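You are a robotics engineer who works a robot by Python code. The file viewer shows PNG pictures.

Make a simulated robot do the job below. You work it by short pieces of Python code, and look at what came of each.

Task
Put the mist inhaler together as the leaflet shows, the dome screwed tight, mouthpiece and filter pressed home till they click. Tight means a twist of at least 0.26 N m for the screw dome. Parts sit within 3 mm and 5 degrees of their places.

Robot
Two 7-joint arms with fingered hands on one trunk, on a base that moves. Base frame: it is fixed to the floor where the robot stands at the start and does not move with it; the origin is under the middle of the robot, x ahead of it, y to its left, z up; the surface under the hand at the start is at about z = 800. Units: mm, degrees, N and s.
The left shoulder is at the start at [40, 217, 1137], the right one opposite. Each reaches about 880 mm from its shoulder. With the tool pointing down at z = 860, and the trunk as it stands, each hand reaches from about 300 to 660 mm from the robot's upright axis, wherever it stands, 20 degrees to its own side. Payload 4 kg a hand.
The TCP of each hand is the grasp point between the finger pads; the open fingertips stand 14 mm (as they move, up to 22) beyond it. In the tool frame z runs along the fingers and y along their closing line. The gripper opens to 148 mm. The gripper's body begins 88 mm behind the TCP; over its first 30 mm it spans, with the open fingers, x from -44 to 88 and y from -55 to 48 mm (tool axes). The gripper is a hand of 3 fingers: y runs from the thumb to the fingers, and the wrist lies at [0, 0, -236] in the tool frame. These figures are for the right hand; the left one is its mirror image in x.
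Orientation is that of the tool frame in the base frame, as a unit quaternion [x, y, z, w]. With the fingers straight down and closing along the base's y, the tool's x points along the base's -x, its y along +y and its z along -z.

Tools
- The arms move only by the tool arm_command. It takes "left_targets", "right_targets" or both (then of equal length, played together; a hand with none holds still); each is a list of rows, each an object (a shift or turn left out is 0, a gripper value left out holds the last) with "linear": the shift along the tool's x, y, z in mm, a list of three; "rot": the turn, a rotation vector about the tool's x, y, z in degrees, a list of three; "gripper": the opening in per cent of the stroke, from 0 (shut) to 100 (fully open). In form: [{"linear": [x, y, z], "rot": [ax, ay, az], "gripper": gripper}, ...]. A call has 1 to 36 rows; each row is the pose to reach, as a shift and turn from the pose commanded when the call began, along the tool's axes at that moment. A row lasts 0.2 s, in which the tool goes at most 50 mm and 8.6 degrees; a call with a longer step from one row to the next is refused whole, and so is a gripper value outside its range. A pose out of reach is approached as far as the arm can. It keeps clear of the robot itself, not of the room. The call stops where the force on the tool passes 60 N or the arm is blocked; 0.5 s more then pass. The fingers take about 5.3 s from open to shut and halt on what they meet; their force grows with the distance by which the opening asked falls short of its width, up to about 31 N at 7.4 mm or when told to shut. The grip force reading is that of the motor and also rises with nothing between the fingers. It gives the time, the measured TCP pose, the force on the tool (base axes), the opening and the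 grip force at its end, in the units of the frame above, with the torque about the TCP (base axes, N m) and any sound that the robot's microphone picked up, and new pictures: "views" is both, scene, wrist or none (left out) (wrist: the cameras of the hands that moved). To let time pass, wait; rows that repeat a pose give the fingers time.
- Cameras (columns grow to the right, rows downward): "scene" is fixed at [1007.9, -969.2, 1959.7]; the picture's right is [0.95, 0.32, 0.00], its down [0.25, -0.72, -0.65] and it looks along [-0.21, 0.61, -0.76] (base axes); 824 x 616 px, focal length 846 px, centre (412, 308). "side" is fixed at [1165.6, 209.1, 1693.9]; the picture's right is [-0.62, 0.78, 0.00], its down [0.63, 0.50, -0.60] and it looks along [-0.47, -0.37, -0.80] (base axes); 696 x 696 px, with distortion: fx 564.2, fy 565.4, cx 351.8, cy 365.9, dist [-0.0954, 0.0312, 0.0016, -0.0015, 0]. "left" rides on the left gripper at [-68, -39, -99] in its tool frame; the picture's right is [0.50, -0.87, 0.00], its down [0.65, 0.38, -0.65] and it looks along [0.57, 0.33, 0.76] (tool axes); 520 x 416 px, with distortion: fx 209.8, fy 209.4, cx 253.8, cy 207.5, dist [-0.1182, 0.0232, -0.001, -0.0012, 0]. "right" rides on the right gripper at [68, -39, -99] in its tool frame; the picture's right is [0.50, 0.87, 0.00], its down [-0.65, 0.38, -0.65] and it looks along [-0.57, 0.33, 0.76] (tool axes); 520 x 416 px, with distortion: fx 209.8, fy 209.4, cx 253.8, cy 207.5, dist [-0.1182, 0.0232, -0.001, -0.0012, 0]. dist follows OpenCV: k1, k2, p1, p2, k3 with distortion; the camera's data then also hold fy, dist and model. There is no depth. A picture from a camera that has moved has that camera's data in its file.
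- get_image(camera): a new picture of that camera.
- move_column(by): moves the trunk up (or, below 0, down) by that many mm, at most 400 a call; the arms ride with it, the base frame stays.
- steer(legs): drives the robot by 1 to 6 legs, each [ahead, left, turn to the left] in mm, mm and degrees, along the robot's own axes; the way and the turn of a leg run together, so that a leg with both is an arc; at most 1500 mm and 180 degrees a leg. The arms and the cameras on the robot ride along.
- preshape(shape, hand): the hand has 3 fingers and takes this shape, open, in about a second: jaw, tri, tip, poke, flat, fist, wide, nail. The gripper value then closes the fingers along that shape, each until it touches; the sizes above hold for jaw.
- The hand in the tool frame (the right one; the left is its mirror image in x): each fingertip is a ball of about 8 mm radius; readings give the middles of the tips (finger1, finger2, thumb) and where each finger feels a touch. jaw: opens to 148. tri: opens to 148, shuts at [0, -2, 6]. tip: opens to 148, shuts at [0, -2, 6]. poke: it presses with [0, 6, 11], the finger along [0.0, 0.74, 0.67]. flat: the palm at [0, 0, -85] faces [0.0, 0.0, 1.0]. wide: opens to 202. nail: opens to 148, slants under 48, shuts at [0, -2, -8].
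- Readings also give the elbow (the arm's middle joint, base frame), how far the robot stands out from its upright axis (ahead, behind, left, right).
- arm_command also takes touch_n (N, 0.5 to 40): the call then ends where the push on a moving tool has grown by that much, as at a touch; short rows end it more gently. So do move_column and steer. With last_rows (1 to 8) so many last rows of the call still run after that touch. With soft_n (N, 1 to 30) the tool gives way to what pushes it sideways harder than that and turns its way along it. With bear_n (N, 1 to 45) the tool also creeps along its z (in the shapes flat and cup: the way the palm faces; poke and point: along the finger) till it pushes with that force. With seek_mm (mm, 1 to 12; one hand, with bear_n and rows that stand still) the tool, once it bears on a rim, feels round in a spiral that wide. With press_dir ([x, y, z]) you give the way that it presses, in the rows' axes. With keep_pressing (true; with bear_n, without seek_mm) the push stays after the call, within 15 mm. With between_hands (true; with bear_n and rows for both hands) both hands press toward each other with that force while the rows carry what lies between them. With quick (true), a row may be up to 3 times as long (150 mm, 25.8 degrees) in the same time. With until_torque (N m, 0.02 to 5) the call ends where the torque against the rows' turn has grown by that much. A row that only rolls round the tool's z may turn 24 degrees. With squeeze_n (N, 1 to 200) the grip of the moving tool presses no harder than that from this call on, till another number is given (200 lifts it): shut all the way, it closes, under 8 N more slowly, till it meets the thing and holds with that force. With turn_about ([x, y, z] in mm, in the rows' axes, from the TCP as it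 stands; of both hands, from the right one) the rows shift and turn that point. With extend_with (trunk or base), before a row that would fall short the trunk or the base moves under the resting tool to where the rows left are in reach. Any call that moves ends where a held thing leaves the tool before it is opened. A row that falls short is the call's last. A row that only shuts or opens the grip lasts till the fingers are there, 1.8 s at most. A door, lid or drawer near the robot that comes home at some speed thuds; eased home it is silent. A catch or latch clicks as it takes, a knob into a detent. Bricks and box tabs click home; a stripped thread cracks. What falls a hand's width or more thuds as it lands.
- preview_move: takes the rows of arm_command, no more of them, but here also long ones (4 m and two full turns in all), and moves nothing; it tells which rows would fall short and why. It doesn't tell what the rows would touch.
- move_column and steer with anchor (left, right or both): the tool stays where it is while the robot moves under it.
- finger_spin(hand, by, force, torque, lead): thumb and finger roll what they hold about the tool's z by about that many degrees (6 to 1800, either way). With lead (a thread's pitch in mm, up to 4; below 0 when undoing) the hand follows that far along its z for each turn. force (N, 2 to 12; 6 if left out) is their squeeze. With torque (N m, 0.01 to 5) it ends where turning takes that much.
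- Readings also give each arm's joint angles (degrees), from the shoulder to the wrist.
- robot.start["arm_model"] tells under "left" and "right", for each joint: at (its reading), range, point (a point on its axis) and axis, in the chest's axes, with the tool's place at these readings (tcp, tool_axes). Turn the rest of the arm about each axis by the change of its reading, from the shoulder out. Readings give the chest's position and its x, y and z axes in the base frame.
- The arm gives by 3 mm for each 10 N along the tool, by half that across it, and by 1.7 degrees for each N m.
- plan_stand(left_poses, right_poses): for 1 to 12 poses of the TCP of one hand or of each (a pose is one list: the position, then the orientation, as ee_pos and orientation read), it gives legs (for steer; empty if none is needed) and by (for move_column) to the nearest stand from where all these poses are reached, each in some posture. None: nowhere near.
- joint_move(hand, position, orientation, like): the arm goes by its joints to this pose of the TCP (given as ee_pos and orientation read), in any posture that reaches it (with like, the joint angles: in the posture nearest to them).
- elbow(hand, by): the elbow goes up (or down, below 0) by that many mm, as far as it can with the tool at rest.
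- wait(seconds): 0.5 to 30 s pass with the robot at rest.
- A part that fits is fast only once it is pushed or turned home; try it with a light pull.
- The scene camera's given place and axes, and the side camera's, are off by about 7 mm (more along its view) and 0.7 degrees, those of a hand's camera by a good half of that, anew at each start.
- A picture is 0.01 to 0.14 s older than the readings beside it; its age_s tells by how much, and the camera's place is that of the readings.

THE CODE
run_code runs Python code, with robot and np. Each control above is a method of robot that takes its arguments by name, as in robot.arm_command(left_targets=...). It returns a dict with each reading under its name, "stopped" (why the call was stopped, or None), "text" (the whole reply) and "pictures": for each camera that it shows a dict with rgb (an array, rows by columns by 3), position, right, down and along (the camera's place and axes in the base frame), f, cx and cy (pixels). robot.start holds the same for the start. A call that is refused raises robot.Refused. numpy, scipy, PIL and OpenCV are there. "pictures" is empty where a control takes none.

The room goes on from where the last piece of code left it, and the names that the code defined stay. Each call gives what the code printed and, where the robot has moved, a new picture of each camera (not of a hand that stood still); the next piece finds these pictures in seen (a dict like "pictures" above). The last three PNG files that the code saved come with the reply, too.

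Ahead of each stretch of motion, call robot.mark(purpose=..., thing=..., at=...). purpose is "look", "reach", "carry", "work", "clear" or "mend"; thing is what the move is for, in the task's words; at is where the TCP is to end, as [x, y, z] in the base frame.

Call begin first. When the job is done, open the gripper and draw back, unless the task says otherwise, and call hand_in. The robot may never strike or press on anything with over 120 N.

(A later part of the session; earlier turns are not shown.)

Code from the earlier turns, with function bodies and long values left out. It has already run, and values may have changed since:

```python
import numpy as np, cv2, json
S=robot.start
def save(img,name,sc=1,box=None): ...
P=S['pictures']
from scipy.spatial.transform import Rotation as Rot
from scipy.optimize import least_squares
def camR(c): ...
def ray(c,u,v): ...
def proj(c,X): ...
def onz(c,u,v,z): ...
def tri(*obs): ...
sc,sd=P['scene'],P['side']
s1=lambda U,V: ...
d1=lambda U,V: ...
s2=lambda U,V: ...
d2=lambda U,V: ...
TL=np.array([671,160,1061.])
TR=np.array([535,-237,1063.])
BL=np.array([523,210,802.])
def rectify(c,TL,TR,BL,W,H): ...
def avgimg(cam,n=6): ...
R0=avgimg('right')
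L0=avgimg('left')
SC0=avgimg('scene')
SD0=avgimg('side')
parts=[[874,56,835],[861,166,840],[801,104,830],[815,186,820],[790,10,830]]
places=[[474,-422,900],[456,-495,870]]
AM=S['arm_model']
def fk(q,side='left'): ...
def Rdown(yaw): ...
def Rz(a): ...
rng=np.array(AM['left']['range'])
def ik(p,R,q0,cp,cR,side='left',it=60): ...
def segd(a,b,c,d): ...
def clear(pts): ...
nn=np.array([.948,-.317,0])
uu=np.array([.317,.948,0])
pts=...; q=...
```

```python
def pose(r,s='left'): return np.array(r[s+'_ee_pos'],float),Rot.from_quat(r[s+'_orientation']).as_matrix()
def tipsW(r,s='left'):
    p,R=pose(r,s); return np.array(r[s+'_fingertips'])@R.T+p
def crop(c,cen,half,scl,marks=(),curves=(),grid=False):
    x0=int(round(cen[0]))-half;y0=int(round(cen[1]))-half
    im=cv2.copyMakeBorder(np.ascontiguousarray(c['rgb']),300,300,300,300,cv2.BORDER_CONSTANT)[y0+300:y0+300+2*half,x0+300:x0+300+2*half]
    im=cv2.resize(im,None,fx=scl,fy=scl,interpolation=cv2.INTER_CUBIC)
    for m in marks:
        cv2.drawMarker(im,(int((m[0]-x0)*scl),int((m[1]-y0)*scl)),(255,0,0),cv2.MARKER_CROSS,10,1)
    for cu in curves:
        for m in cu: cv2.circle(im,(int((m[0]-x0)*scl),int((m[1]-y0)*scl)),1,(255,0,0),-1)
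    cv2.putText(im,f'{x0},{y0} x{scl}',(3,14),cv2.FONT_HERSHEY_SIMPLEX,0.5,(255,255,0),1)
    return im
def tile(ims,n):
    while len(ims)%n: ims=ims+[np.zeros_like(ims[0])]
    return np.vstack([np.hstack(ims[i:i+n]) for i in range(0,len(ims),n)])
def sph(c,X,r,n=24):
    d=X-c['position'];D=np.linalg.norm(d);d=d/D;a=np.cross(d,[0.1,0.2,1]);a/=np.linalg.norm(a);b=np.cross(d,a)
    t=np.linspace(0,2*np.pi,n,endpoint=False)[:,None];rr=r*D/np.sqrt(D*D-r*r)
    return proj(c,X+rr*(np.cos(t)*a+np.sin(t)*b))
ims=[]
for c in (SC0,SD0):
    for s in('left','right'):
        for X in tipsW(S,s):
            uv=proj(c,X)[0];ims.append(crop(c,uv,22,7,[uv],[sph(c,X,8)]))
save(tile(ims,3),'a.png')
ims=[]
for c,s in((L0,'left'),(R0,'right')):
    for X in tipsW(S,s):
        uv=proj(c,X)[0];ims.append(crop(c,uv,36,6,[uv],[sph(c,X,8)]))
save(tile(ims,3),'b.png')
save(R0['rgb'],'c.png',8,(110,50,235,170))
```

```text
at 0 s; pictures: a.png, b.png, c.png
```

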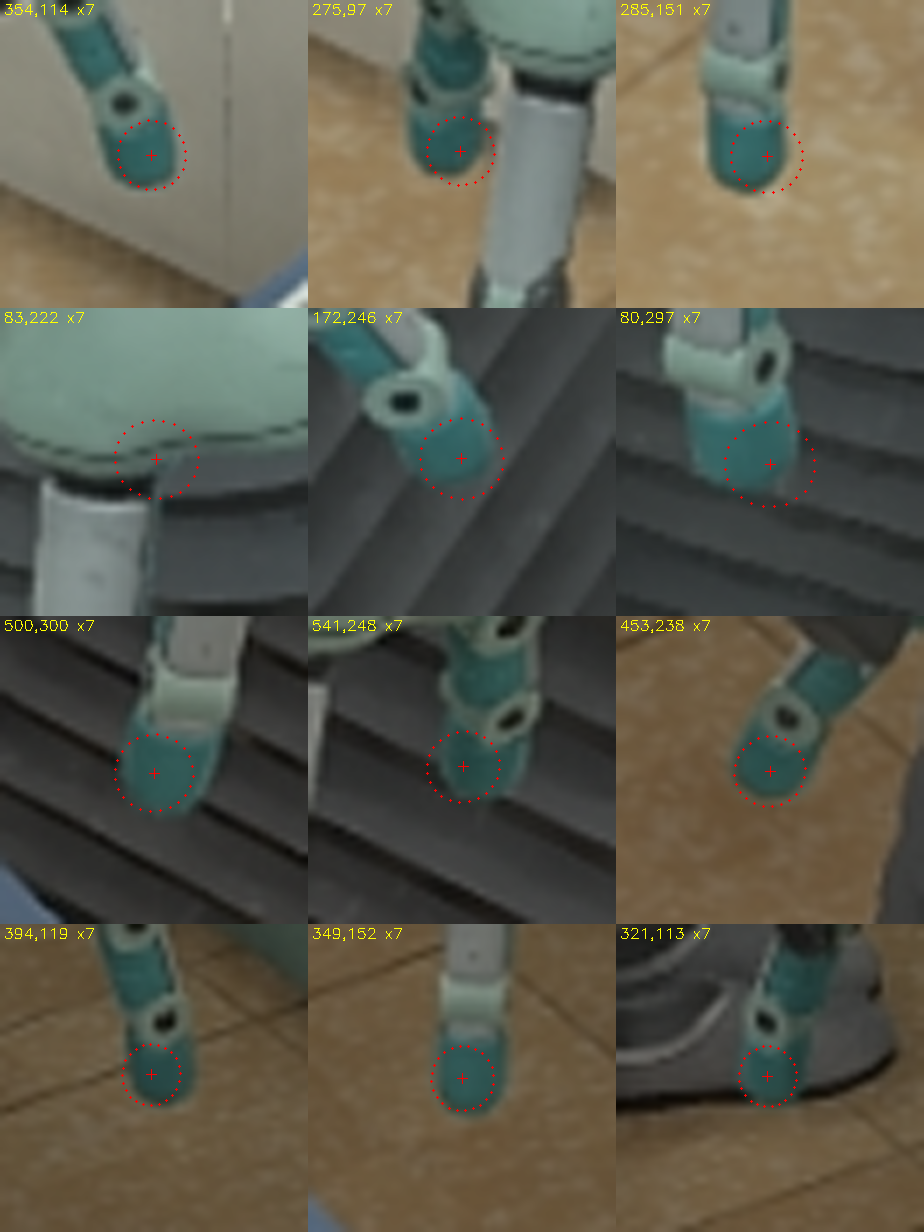

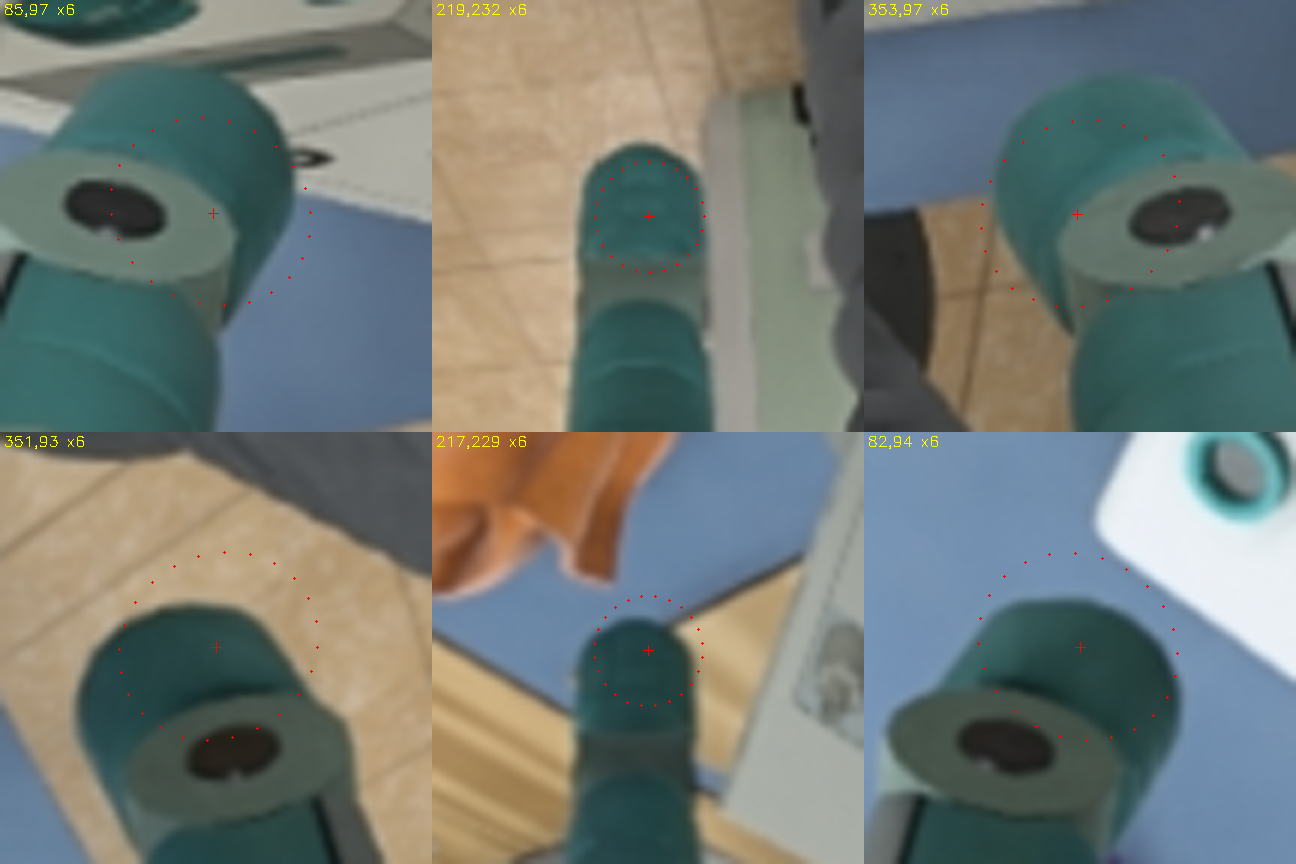

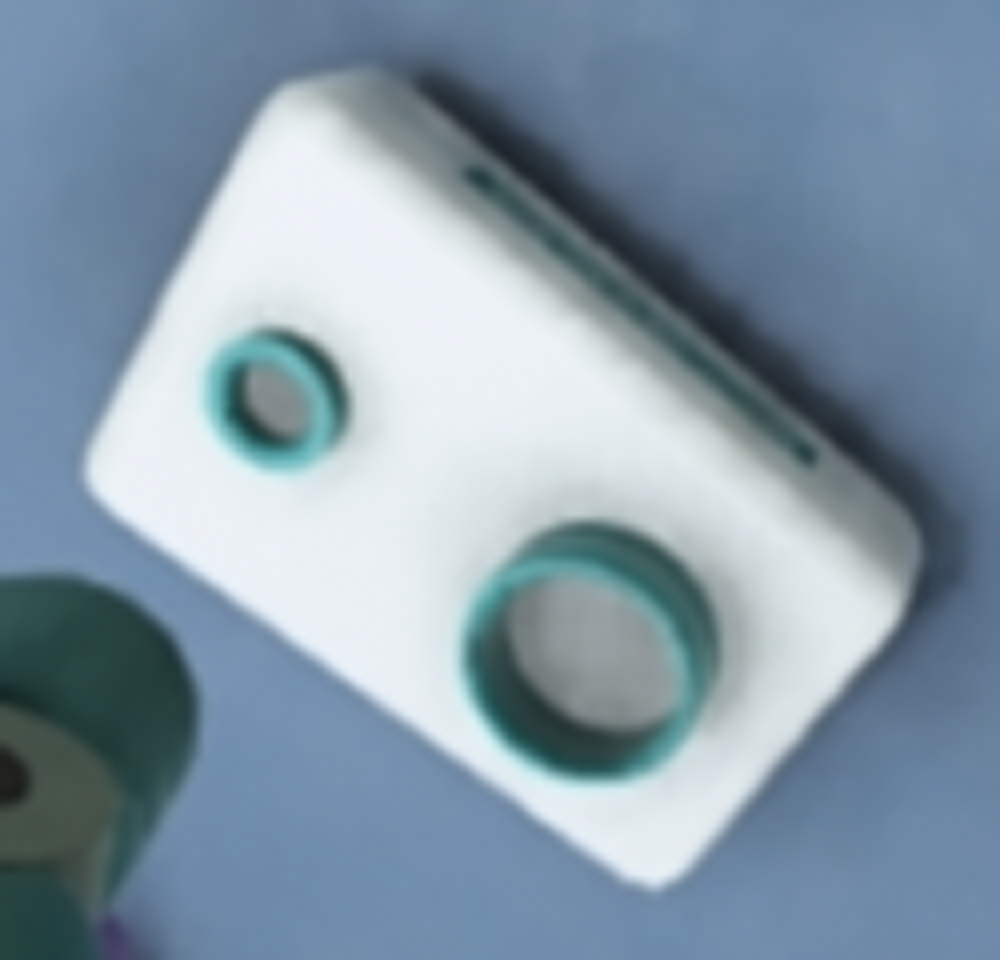

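```python
robot.mark(purpose='reach',thing='cup',at=[874,56,840])
r=robot.move_column(by=180); print(r['stopped'],r['left_ee_pos'],r['chest position'])
r=robot.steer(legs=[[60,100,-75.3]]); print(r['text'])
```

```text
None [518.8, 28.9, 1260.6] [5.5, -2.2, 1317.2]
time: 7.0
left_ee_pos: [258.2, -456.6, 1262.1]
left_orientation: [0.612, 0.791, 0.001, 0.0]
left_wrist_force: [0.1, 1.2, 0.8]
left_ft_torque: [-0.01, 0.0, -0.01]
left_opening: 147.7
left_gripper_force: 0.0
left_shape: jaw
left_fingertips: [[-70.8, 41.0, 6.2], [70.9, 40.2, 5.2], [-0.3, -81.6, 6.0]]
left_joint angles: [114.4, 12.8, -95.6, 78.2, -105.8, 116.5, -63.7]
left_elbow: [455.7, -253.1, 1462.8]
right_ee_pos: [-138.3, -425.0, 1281.1]
right_orientation: [0.613, 0.79, 0.002, 0.0]
right_wrist_force: [0.8, 0.5, 0.2]
right_ft_torque: [0.02, 0.02, 0.01]
right_opening: 148.0
right_gripper_force: 0.0
right_shape: jaw
right_fingertips: [[71.4, 40.7, 6.0], [-70.5, 40.6, 6.4], [-0.3, -82.1, 6.4]]
right_joint angles: [112.3, 63.4, -79.1, 111.2, -131.4, 151.8, 80.2]
right_elbow: [-360.1, -300.0, 1392.5]
trunk travel left (down, up): [-487.0, 19.0]
robot x, y, heading: [98.2, 38.8, -75.8]
stands out: [613.0, 276.0, 334.0, 604.0]
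chest position: [100.6, 31.6, 1316.3]
chest axes: [[0.2496, -0.9683, -0.0044], [0.9684, 0.2496, 0.0018], [-0.0006, -0.0047, 1.0]]
at 7 s; pictures: scene, right, left, side
```

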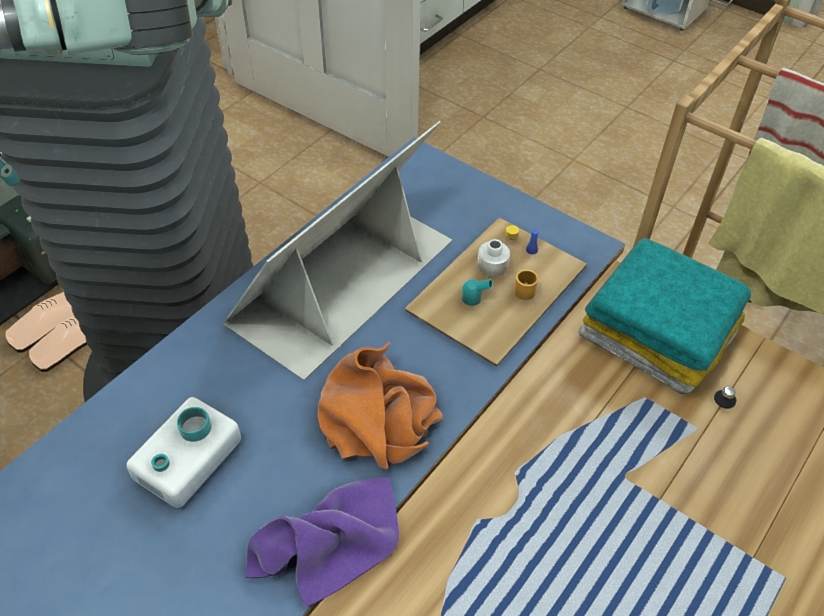

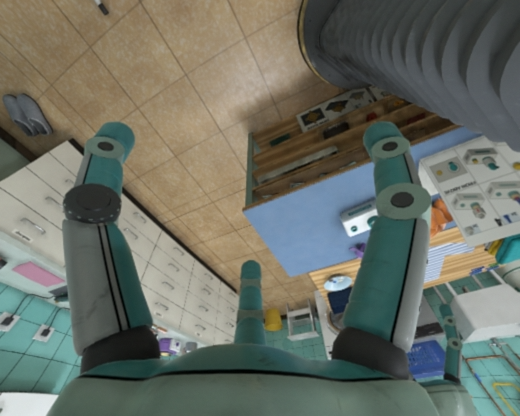

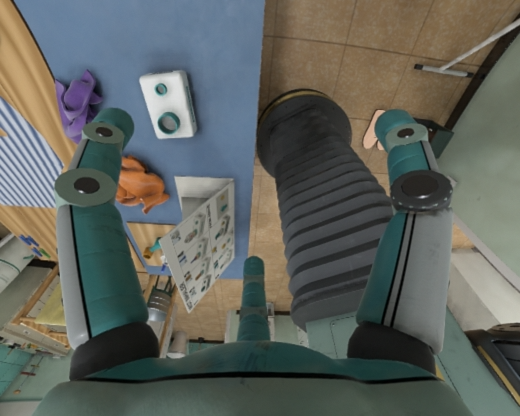

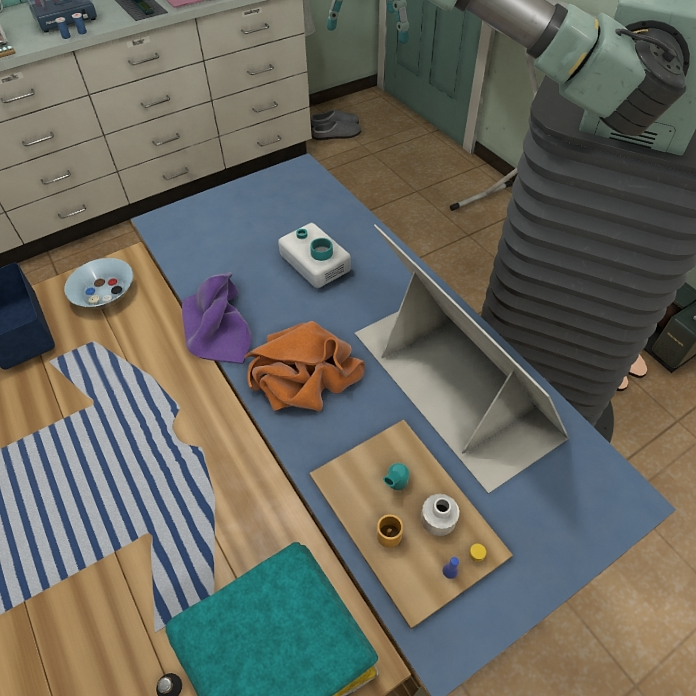

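```python
from scipy.interpolate import PchipInterpolator, CubicSpline
last=r; V={}
def yaw_of(R): 
    M=R@np.diag([-1.,1,-1]); return np.degrees(np.arctan2(M[1,0]-M[0,1],M[0,0]+M[1,1]))
def snap(name,cams=('left','scene','side'),n=3):
    d={'r':last}
    for c in cams: d[c]=avgimg(c,n)
    V[name]=d; return d
V['start']={'r':S,'left':L0,'right':R0,'scene':SC0,'side':SD0}
snap('stand')
def rep(r):
    p,R=pose(r)
    print('t',r['time'],'stop',r['stopped'],'p',p,'yaw %.1f'%yaw_of(R),'z-axis',(R[:,2]*57.3)[:2],'F',r['left_wrist_force'],'T',r['left_ft_torque'],'open',r['left_opening'],'gf',r['left_gripper_force'])
    print('   q',r['left_joint angles'],'elbow',r['left_elbow'],'tips',r['left_fingertips'],'chest',r['chest position'])
    w=p-236*R[:,2]; print('   forearm clr %.0f'%segd(np.array(r['left_elbow']),w,TL,TR),[l for l in r['text'].split('\n') if l.split(':')[0] not in S])
def rows_from(poses,grips=None,base=None):
    p0,R0_=pose(last) if base is None else base; rows=[]
    for i,(p,R) in enumerate(poses):
        row={'linear':(R0_.T@(np.array(p)-p0)).tolist(),'rot':Rot.from_matrix(R0_.T@R).as_rotvec(degrees=True).tolist()}
        if grips is not None and grips[i] is not None: row['gripper']=float(grips[i])
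        rows.append(row)
    return rows
def plan(wps,dyaw=0,vmax=44,wmax=8.0,nmin=3,yawspan=(0,1)):
    p0,R0_=pose(last); y0=yaw_of(R0_)
    W=np.array([p0]+[np.array(w,float) for w in wps]); s=np.r_[0,np.cumsum(np.linalg.norm(np.diff(W,axis=0),axis=1)+1e-6)]
    f=PchipInterpolator(s,W); ss=np.linspace(0,s[-1],600); pp=f(ss); L=np.r_[0,np.cumsum(np.linalg.norm(np.diff(pp,axis=0),axis=1)+1e-12)]
    tilt=Rot.from_matrix(R0_@Rdown(y0).T).as_rotvec()
    for n in range(nmin,37):
        k=np.arange(n)+.5; ramp=min(3.0,n/2); v=np.minimum(1,np.minimum(k,n-k)/ramp); u=np.cumsum(v)/v.sum()
        uy=np.clip((u-yawspan[0])/(yawspan[1]-yawspan[0]),0,1)
        if np.diff(np.r_[0,u]).max()*L[-1]<=vmax and np.diff(np.r_[0,uy]).max()*abs(dyaw)<=wmax: break
    else: raise Exception('too long')
    return [(f(np.interp(a*L[-1],L,ss)),Rot.from_rotvec(tilt*(1-a)).as_matrix()@Rdown(y0+dyaw*b)) for a,b in zip(u,uy)]
def go(wps,dyaw=0,grip=None,vmax=44,nmin=3,yawspan=(0,1),dry=False,**kw):
    global last
    ps=plan(wps,dyaw,vmax,nmin=nmin,yawspan=yawspan); g=None if grip is None else [grip/148*100]*len(ps)
    rows=rows_from(ps,g); pv=robot.preview_move(left_targets=rows)['text']
    if dry or not pv.startswith('every row'):
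        print(len(rows),pv); return None
    last=robot.arm_command(left_targets=rows,**kw); rep(last); return last
go([[560,-380,1150],[800,-130,1020],[872,50,930]],dyaw=105,dry=True)
go([[450,-420,1180],[640,-330,1105]],dyaw=45,grip=70)
snap('w1');
```

```text
24 every row is in reach
left fingertips at the last pose, as now bent (base frame): [[915.0, 122.0, 924.0], [792.0, 52.0, 924.0], [914.0, -20.0, 924.0]]
t 10.7 stop None p [ 644.  -329.3 1105.4] yaw -30.6 z-axis [-0.09 -0.33] F [0.1, 0.1, 0.4] T [-0.04, 0.0, 0.01] open 68.6 gf 0.1
   q [103.9, 63.6, -105.4, 91.5, -116.9, 104.6, -51.1] elbow [671.9, -46.0, 1352.9] tips [[-37.0, 21.4, 6.8], [36.8, 21.0, 5.7], [0.8, -43.1, 6.1]] chest [103.7, 32.3, 1316.4]
   forearm clr 299 ["left joints allow a turn about the tool's z of: [120.0, -250.0]"]
at 11 s; pictures: scene, left, side
```

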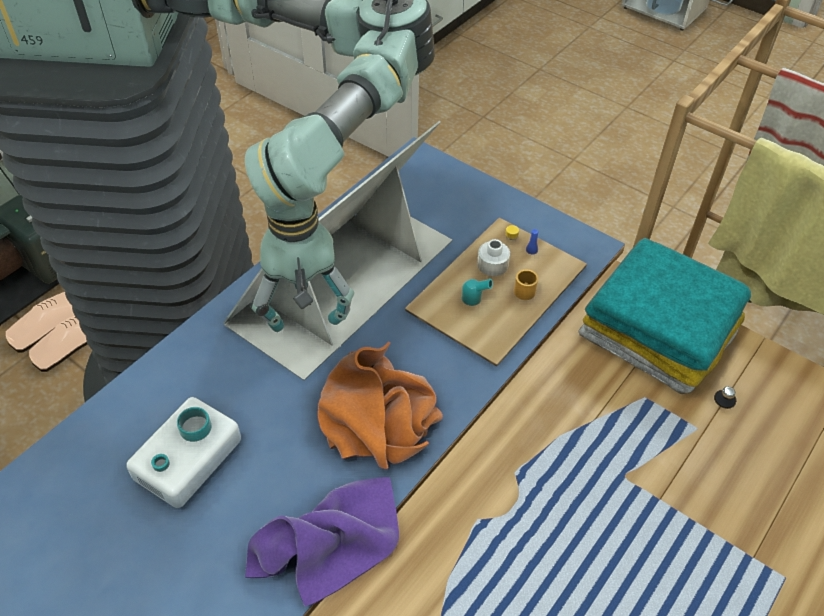

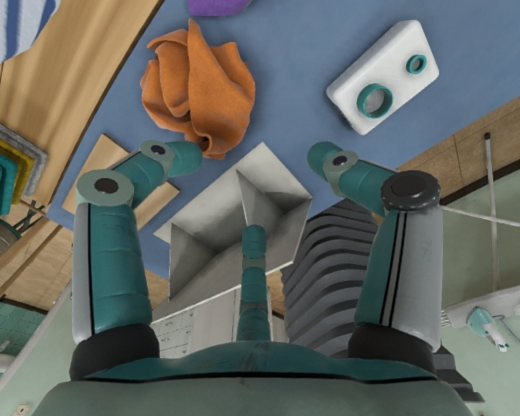

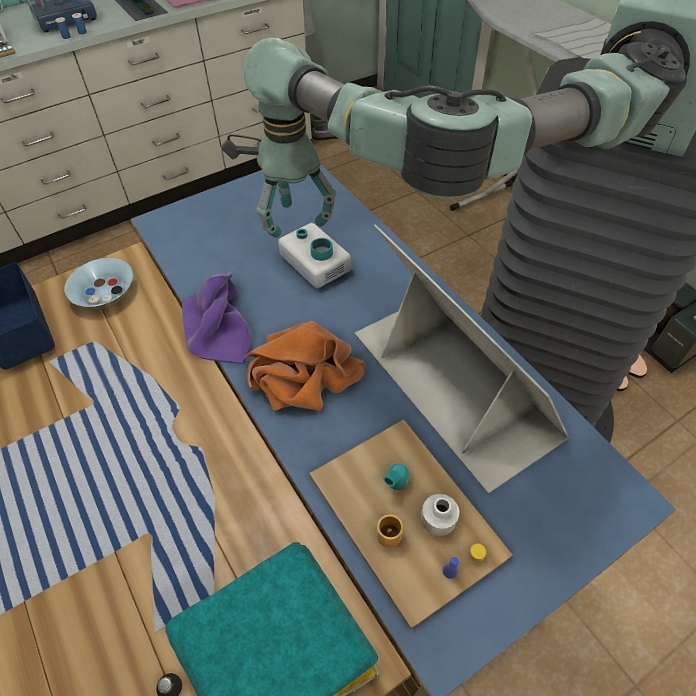

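```python
go([[800,-140,1030],[868,52,940]],dyaw=60)
snap('w2');
save(V['w2']['left']['rgb'],'a.png',2.5)
```

```text
t 14.9 stop None p [865.5  51.6 939.7] yaw 29.7 z-axis [0.02 0.36] F [1.0, 0.5, 0.5] T [0.0, -0.03, 0.04] open 68.6 gf 0.0
   q [94.5, 103.1, -122.0, 71.3, -102.9, 75.2, -39.3] elbow [657.7, 198.4, 1296.1] tips [[-37.0, 21.4, 6.8], [36.8, 21.0, 5.7], [0.8, -43.1, 6.1]] chest [104.0, 35.5, 1317.1]
   forearm clr 200 ["left joints allow a turn about the tool's z of: [130.0, -240.0]"]
at 15 s; pictures: scene, left, side, a.png
```

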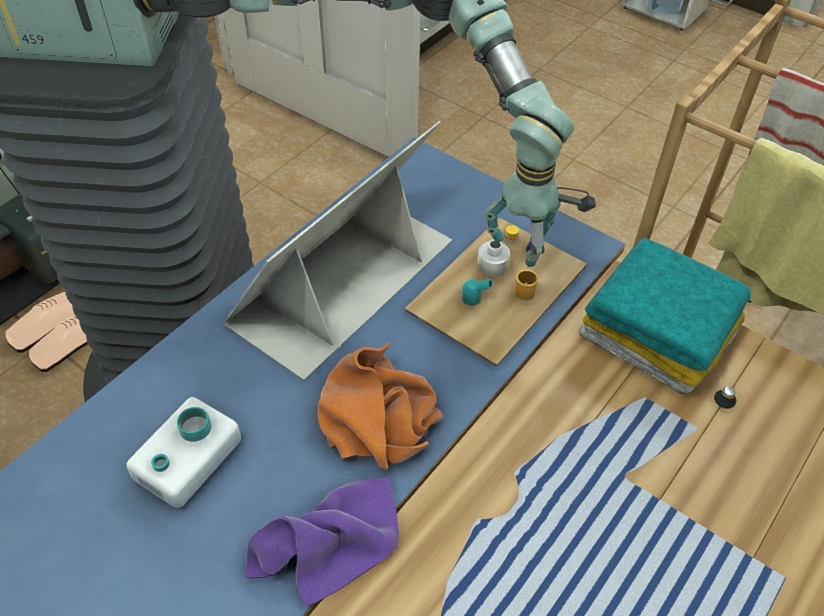

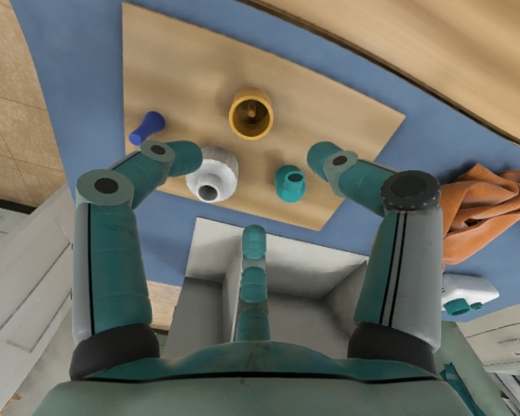

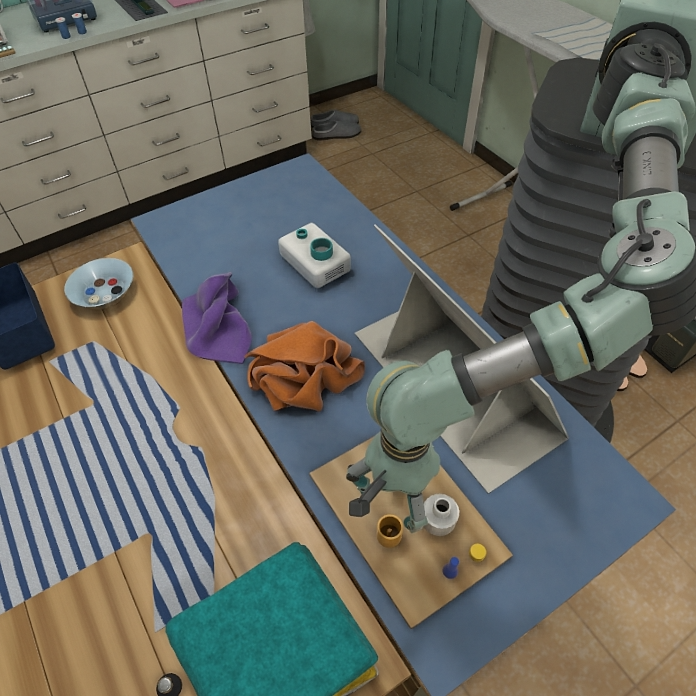

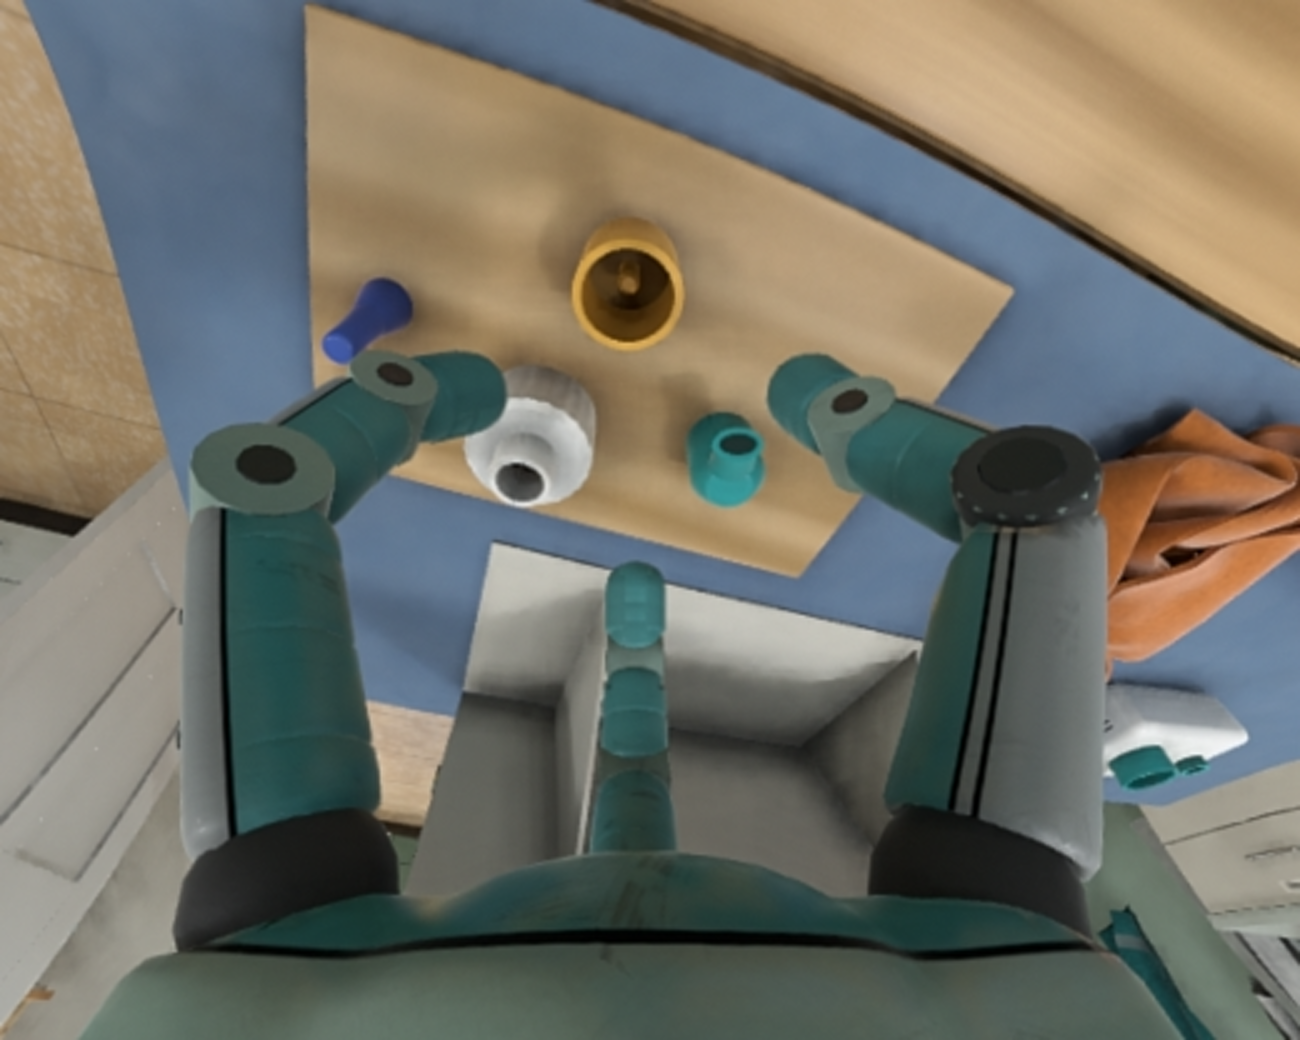

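```python
X0={k:tri(*o)[0] for k,o in pts.items()}
X0['standbase3']=np.array([387,-186,801.])
views={'sc':SC0,'sd':SD0,'R0':R0,'Lst':V['stand']['left'],'Lw1':V['w1']['left'],'Lw2':V['w2']['left']}
def lab(im,t):
    cv2.putText(im,t,(3,im.shape[0]-6),cv2.FONT_HERSHEY_SIMPLEX,0.5,(255,255,0),1);return im
def sheet(lst,name,n=5,half=12,scl=10):
    ims=[]
    for v,k in lst:
        uv=proj(views[v],X0[k])[0];ims.append(lab(crop(views[v],uv,half,scl),v+' '+k))
    save(tile(ims,n),name)
sheet([(v,k) for v in('sc','sd','Lw2') for k in('board1','board2','board3','board4','standbase1')]+[(v,'standbase2') for v in('sc','sd','R0','Lst','Lw1')]+[(v,'standbase3') for v in('sc','R0','Lst','Lw1')]+[('Lw1','board3')],'a.png')
```

```text
Traceback (most recent call last):
  File "code10", line 2, in <module>
    X0={k:tri(*o)[0] for k,o in pts.items()}
                                ^^^^^^^^^
AttributeError: 'numpy.ndarray' object has no attribute 'items'. Did you mean: 'item'?
at 15 s; pictures: none, as the robot has not moved
```

```python
X0={k:np.array(v) for k,v in dict(filter=[815.4,185.9,821.7],nozzle=[861.2,166.5,849.8],dome=[801.4,103.6,856.8],cup=[874.2,56.5,841.4],mouth_tip=[818.4,11.6,852.4],bigring=[473.6,-422,876.1],smallring=[456.5,-495.1,863.7],board1=[778.2,232.9,799.7],board2=[964.4,168.8,797.4],board3=[869.1,-116.6,801.1],board4=[681.1,-51,801.2],standbase1=[708.2,146.6,796.6],standbase2=[572.8,-250.6,802.1],standbase3=[387,-186,801.],standtop1=[670.8,159.6,1058.4],standtop2=[537.1,-237.5,1066.2]).items()}
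views={'sc':SC0,'sd':SD0,'R0':R0,'Lst':V['stand']['left'],'Lw1':V['w1']['left'],'Lw2':V['w2']['left']}
def lab(im,t):
    cv2.putText(im,t,(3,im.shape[0]-6),cv2.FONT_HERSHEY_SIMPLEX,0.5,(255,255,0),1);return im
def sheet(lst,name,n=5,half=12,scl=10):
    ims=[]
    for v,k in lst:
        uv=proj(views[v],X0[k])[0];ims.append(lab(crop(views[v],uv,half,scl),v+' '+k))
    save(tile(ims,n),name)
LST=[(v,k) for v in('sc','sd','Lw2') for k in('board1','board2','board3','board4','standbase1')]+[(v,'standbase2') for v in('sc','sd','R0','Lst','Lw1')]+[(v,'standbase3') for v in('sc','R0','Lst','Lw1')]+[('Lw1','board3')]
sheet(LST,'a.png')
```

```text
at 15 s; pictures: a.png
```

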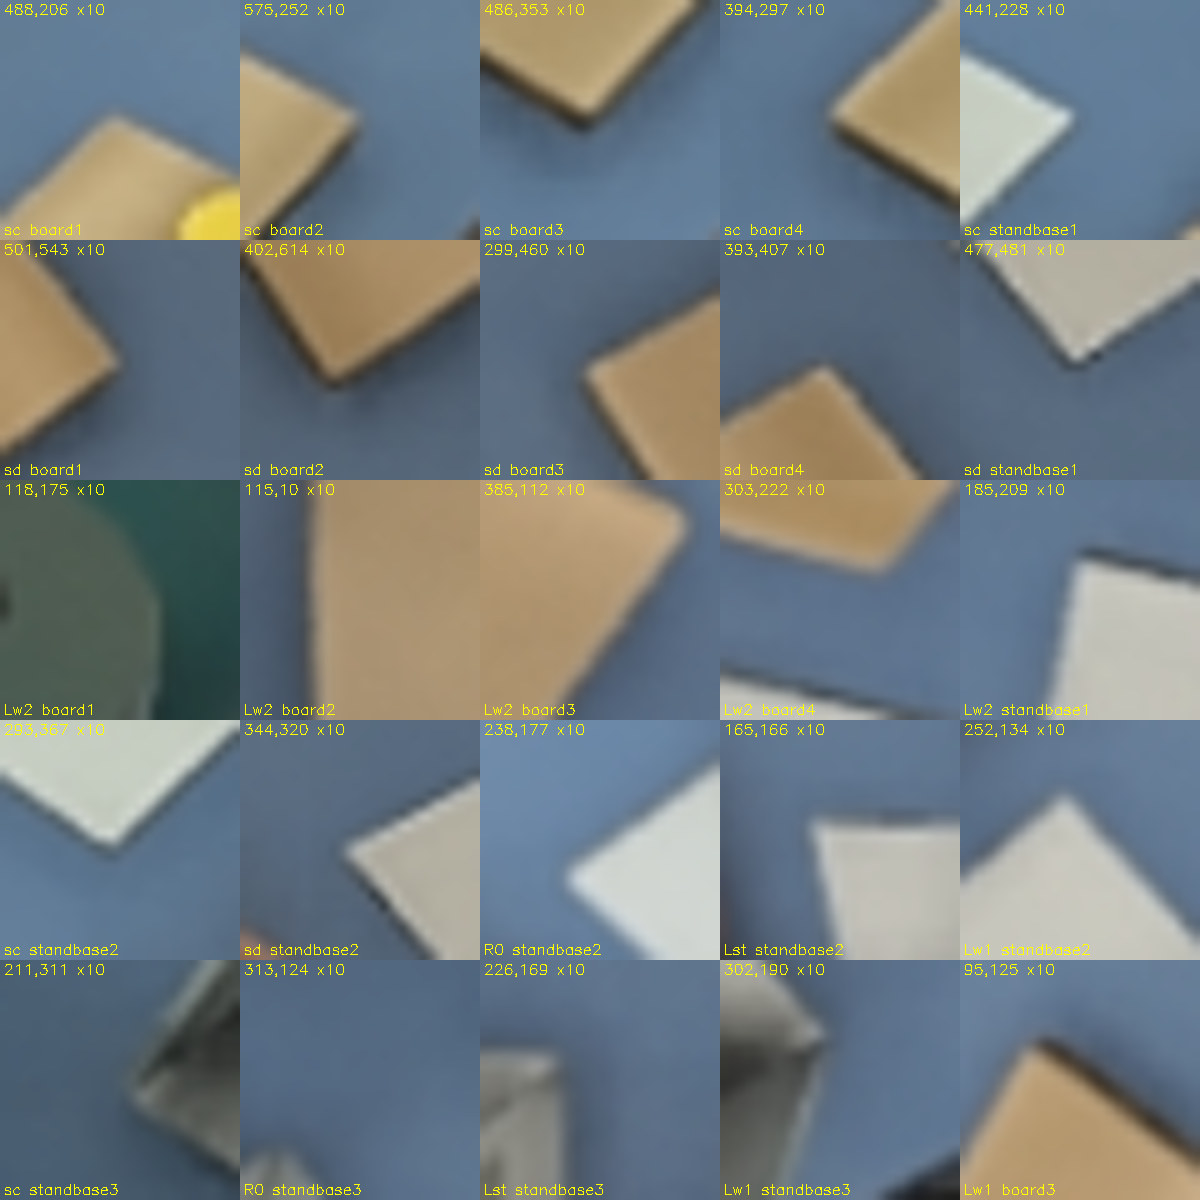

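```python
OBS=[('sc','board1',499.4,217.3),('sc','board2',587.0,263.7),('sc','board3',496.7,365.1),('sc','board4',404.9,308.4),('sc','standbase1',452.7,239.7),
('sd','board1',513.2,555.3),('sd','board2',411.3,628.2),('sd','board3',309.3,473.2),('sd','board4',403.6,419.4),('sd','standbase1',488.5,493.3),
('Lw2','board2',122,1.8),('Lw2','board3',406.2,116.1),('Lw2','board4',319.4,231.5),('Lw2','standbase1',196.7,216.7),
('sc','standbase2',304.2,380.0),('sd','standbase2',354.3,333.1),('R0','standbase2',246.4,193.0),('Lst','standbase2',174.0,176.1),('Lw1','standbase2',262.6,141.1),('Lw1','board3',102.3,133.2)]
for k,a,b in [('filter',s1(675,177),d1(829,668)),('nozzle',s1(811,188),d1(688,727)),('dome',s1(573,265),d1(615,392)),('cup',s1(761,464),d1(300,520)),('mouth_tip',s1(543,501),d1(292,248)),('bigring',s2(627,283),d2(567,352)),('smallring',s2(361,611),d2(368,222))]:
    OBS+=[('sc',k,a[1],a[2]),('sd',k,b[1],b[2])]
OBS+=[('Lw2','nozzle',338/2.5,346/2.5),('Lw2','dome',520/2.5,483/2.5),('Lw2','cup',628/2.5,297/2.5),('Lw2','mouth_tip',738/2.5,443/2.5),
('R0','bigring',110+583/8,50+670/8),('R0','smallring',110+272/8,50+403/8),('Lw1','bigring',374,101),('Lw1','smallring',416.5,64),('Lst','bigring',168,123.5),('Lst','smallring',161,89)]
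# fingertips in fixed cams (offsets read from the overlay)
FIX=[]
tl,tr=tipsW(S,'left'),tipsW(S,'right')
for v,X,du,dv in [('sc',tl[0],-1.3,-.5),('sc',tl[1],-2,-1.3),('sc',tl[2],-2.7,-.6),('sc',tr[1],-1.7,-1.8),('sc',tr[2],-3.2,-2),('sd',tl[0],1.2,.3),('sd',tl[1],2.2,-.5),('sd',tl[2],-.2,-1),('sd',tr[0],1.8,0),('sd',tr[1],1.2,.5),('sd',tr[2],0.3,-.2)]:
    uv=proj(views[v],X)[0];FIX.append((v,X,uv[0]+du,uv[1]+dv,1.0))
CAL={k:np.zeros(6) for k in('sc','sd','L','R')}
def key(v): return v[:2] if v[0]=='s' else v[0]
def corr(c,d):
    R=camR(c);R2=R@Rot.from_rotvec(d[3:6],degrees=True).as_matrix();o=dict(c)
    o['position']=c['position']+R@d[:3];o['right'],o['down'],o['along']=R2.T;return o
PV={}
def BA(verbose=True):
    names=sorted({o[1] for o in OBS});ck=list(CAL);lv=sorted({o[0] for o in OBS if o[0][0]=='L'})
    def un(x):
        return {k:x[6*i:6*i+6] for i,k in enumerate(ck)},{k:x[24+6*i:30+6*i] for i,k in enumerate(lv)},{k:x[24+6*len(lv)+3*i:27+6*len(lv)+3*i] for i,k in enumerate(names)}
    def res(x):
        C,D,X=un(x);c0={v:corr(views[v],C[key(v)]) for v in views};cs={v:(corr(c0[v],D[v]) if v in D else c0[v]) for v in views};e=[]
        for o in OBS: e+=list((proj(cs[o[0]],X[o[1]])[0]-o[2:4])/(o[4] if len(o)>4 else 0.4))
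        for v,Xf,u,w,sg in FIX: e+=list((proj(c0[v],Xf)[0]-[u,w])/sg)
        for k in ck: e+=list(C[k]/(np.array([5,5,8,.5,.5,.5]) if k[0]=='s' else np.array([3,3,4,.3,.3,.3])))
        for k in lv: e+=list(D[k]/np.array([.3,.3,.3,.08,.08,.08]))
        zb=[X['board%d'%i][2] for i in(1,2,3,4)];e+=list((zb-np.mean(zb))/.2);e.append((X['standbase1'][2]-X['standbase2'][2])/.2)
        return np.array(e)
    x0=np.r_[np.concatenate([CAL[k] for k in ck]),np.zeros(6*len(lv)),np.concatenate([X0[k] for k in names])]
    s=least_squares(res,x0,loss='soft_l1',f_scale=2);C,D,X=un(s.x);CAL.update(C);X0.update(X);PV.update(D)
    sg=un(np.sqrt(np.diag(np.linalg.inv(s.jac.T@s.jac))))
    if verbose:
        for k in ck: print(k,C[k],'+-',sg[0][k])
        for k in names: print(k,X[k],'+-',sg[2][k])
        e=s.fun; print('big res',[(o[0],o[1],e[2*i:2*i+2].round(1).tolist()) for i,o in enumerate(OBS) if np.abs(e[2*i:2*i+2]).max()>1.8]); print('fix',e[2*len(OBS):2*len(OBS)+2*len(FIX)].round(1))
BA()
```

```text
sc [-1.46 -2.15 -5.05 -0.1   0.33 -0.56] +- [3.66 3.41 3.2  0.14 0.14 0.13]
sd [ 2.15 -3.12  2.51 -0.13 -0.25  0.16] +- [2.99 2.73 2.39 0.15 0.17 0.13]
L [ 0.46  6.1   1.82  0.   -0.11 -0.19] +- [1.35 1.26 1.3  0.15 0.13 0.13]
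R [ 2.19 -2.79 -2.73  0.23  0.1   0.1 ] +- [1.99 2.15 1.85 0.25 0.24 0.26]
bigring [ 479.47 -422.62  874.89] +- [1.07 0.99 1.42]
board1 [784.25 229.64 808.69] +- [1.23 1.27 1.33]
board2 [972.11 164.92 808.7 ] +- [1.34 1.3  1.33]
board3 [ 875.29 -118.75  808.68] +- [1.17 1.08 1.31]
board4 [687.42 -53.57 808.71] +- [1.03 0.86 1.32]
cup [879.55  54.72 849.82] +- [1.2  1.07 1.57]
dome [806.92 101.29 864.51] +- [1.14 1.04 1.45]
filter [821.28 182.63 830.72] +- [1.24 1.24 1.78]
mouth_tip [823.79  10.27 859.54] +- [1.13 0.98 1.36]
nozzle [866.89 163.51 858.57] +- [1.2  1.22 1.57]
smallring [ 461.71 -495.54  864.05] +- [1.14 1.08 1.34]
standbase1 [715.09 143.68 803.98] +- [1.09 1.03 1.41]
standbase2 [ 579.79 -253.52  803.97] +- [1.  0.9 1.4]
big res [('sd', 'bigring', [-0.5, 2.5]), ('Lw1', 'bigring', [5.6, 1.4])]
fix [-0.9  0.5  0.2  0.5  0.4 -0.1 -1.1 -0.1  0.1 -0.8  0.4 -0.1 -0.4  0.2  1.5  0.9 -0.9 -0.6 -0.4 -0.7  0.3 -0.1]
at 15 s; pictures: none, as the robot has not moved
```

```python
from scipy.ndimage import map_coordinates, gaussian_filter
def C(v): return corr(views[v],CAL[key(v)])
def circ(X,r,a=None):
    a=np.radians(np.arange(0,360,10) if a is None else a);return np.array(X,float)+np.stack([r*np.cos(a),r*np.sin(a),0*a],1)
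def samp(c,uv):
    return np.stack([map_coordinates(c['rgb'][...,k].astype(float),[uv[...,1]-.5,uv[...,0]-.5],order=3,mode='nearest') for k in range(3)],-1)
def edges(c,X,r,a,w=2.0,fn=None):
    p=proj(c,circ(X,r,a));t=proj(c,circ(X,r,a+1))-proj(c,circ(X,r,a-1));t/=np.linalg.norm(t,axis=1)[:,None];n=np.stack([t[:,1],-t[:,0]],1)
    n*=np.sign(((p-proj(c,X))*n).sum(1))[:,None]
    s=np.arange(-w-.5,w+.51,.1);uv=p[:,None]+s[None,:,None]*n[:,None];I=samp(c,uv)
    if fn is None: g=np.linalg.norm(I[:,10:]-I[:,:-10],axis=2)
    else: J=fn(I);g=J[:,:-10]-J[:,10:]
    k=g.argmax(1);ok=(k>0)&(k<g.shape[1]-1)
    return (p+s[5:-5][k][:,None]*n)[ok],n[ok],a[ok]
def fitc(c,X,r,a=None,w=2.0,fn=None,free='xyr',it=3):
    a=np.arange(0,360,5.) if a is None else np.array(a,float);v=np.r_[X,r].astype(float);ix=['xyzr'.index(f) for f in free]
    for _ in range(it):
        e,n,aa=edges(c,v[:3],v[3],a,w,fn)
        def res(x):
            u=v.copy();u[ix]=x;return ((proj(c,circ(u[:3],u[3],aa))-e)*n).sum(1)
        s=least_squares(res,v[ix],loss='cauchy',f_scale=.3);v[ix]=s.x
    return v,np.median(np.abs(s.fun)),len(e)
def azi(c,X): d=c['position']-X; return np.degrees(np.arctan2(d[1],d[0]))
def show(c,cen,circles,size=420,mm=45):
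    uv=proj(c,cen)[0];q=(np.array(cen)-c['position'])@camR(c);half=max(8,int(round(mm*c['f']/q[2])));scl=size/(2*half)
    im=crop(c,uv,half,scl,[],[proj(c,circ(x[:3],x[3])) for x in circles]);return cv2.resize(im,(size,size))
zb=X0['board1'][2]
def mod(k,l): return [np.r_[X0[k][:2],X0[k][2]+dz,r] for dz,r in l]
ims=[]
for v in('sc','sd','Lw2'): ims.append(show(C(v),X0['cup']-[0,0,20],mod('cup',[(0,20),(0,17),(-41,20)])))
for v in('sc','sd','Lw2'): ims.append(show(C(v),X0['nozzle']-[0,0,25],mod('nozzle',[(0,6.5),(-50,12.5)])))
for v in('sc','sd','Lw2'): ims.append(show(C(v),X0['dome']-[0,0,28],mod('dome',[(0,13),(0,10),(-18,30),(-55.5,30)]),mm=50))
save(tile(ims,3),'a.png')
ims=[]
for v in('sc','sd','Lw1','R0'): ims.append(show(C(v),X0['bigring']-[0,0,10],mod('bigring',[(0,24.5),(0,21),(-22,24.5)]),350,38))
for v in('sc','sd','Lw1','R0'): ims.append(show(C(v),X0['smallring']-[0,0,5],mod('smallring',[(0,12.5),(0,8),(-10,12.5)]),350,25))
for v in('sc','sd'): ims.append(show(C(v),X0['filter']-[0,0,10],mod('filter',[(0,13),(-12,13),(-22,8)]),350,25))
ims.append(show(C('Lst'),X0['bigring']-[0,0,10],mod('bigring',[(0,24.5),(0,21),(-22,24.5)]),350,38))
save(tile(ims,4),'b.png')
```

```text
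at 15 s; pictures: a.png, b.png
```

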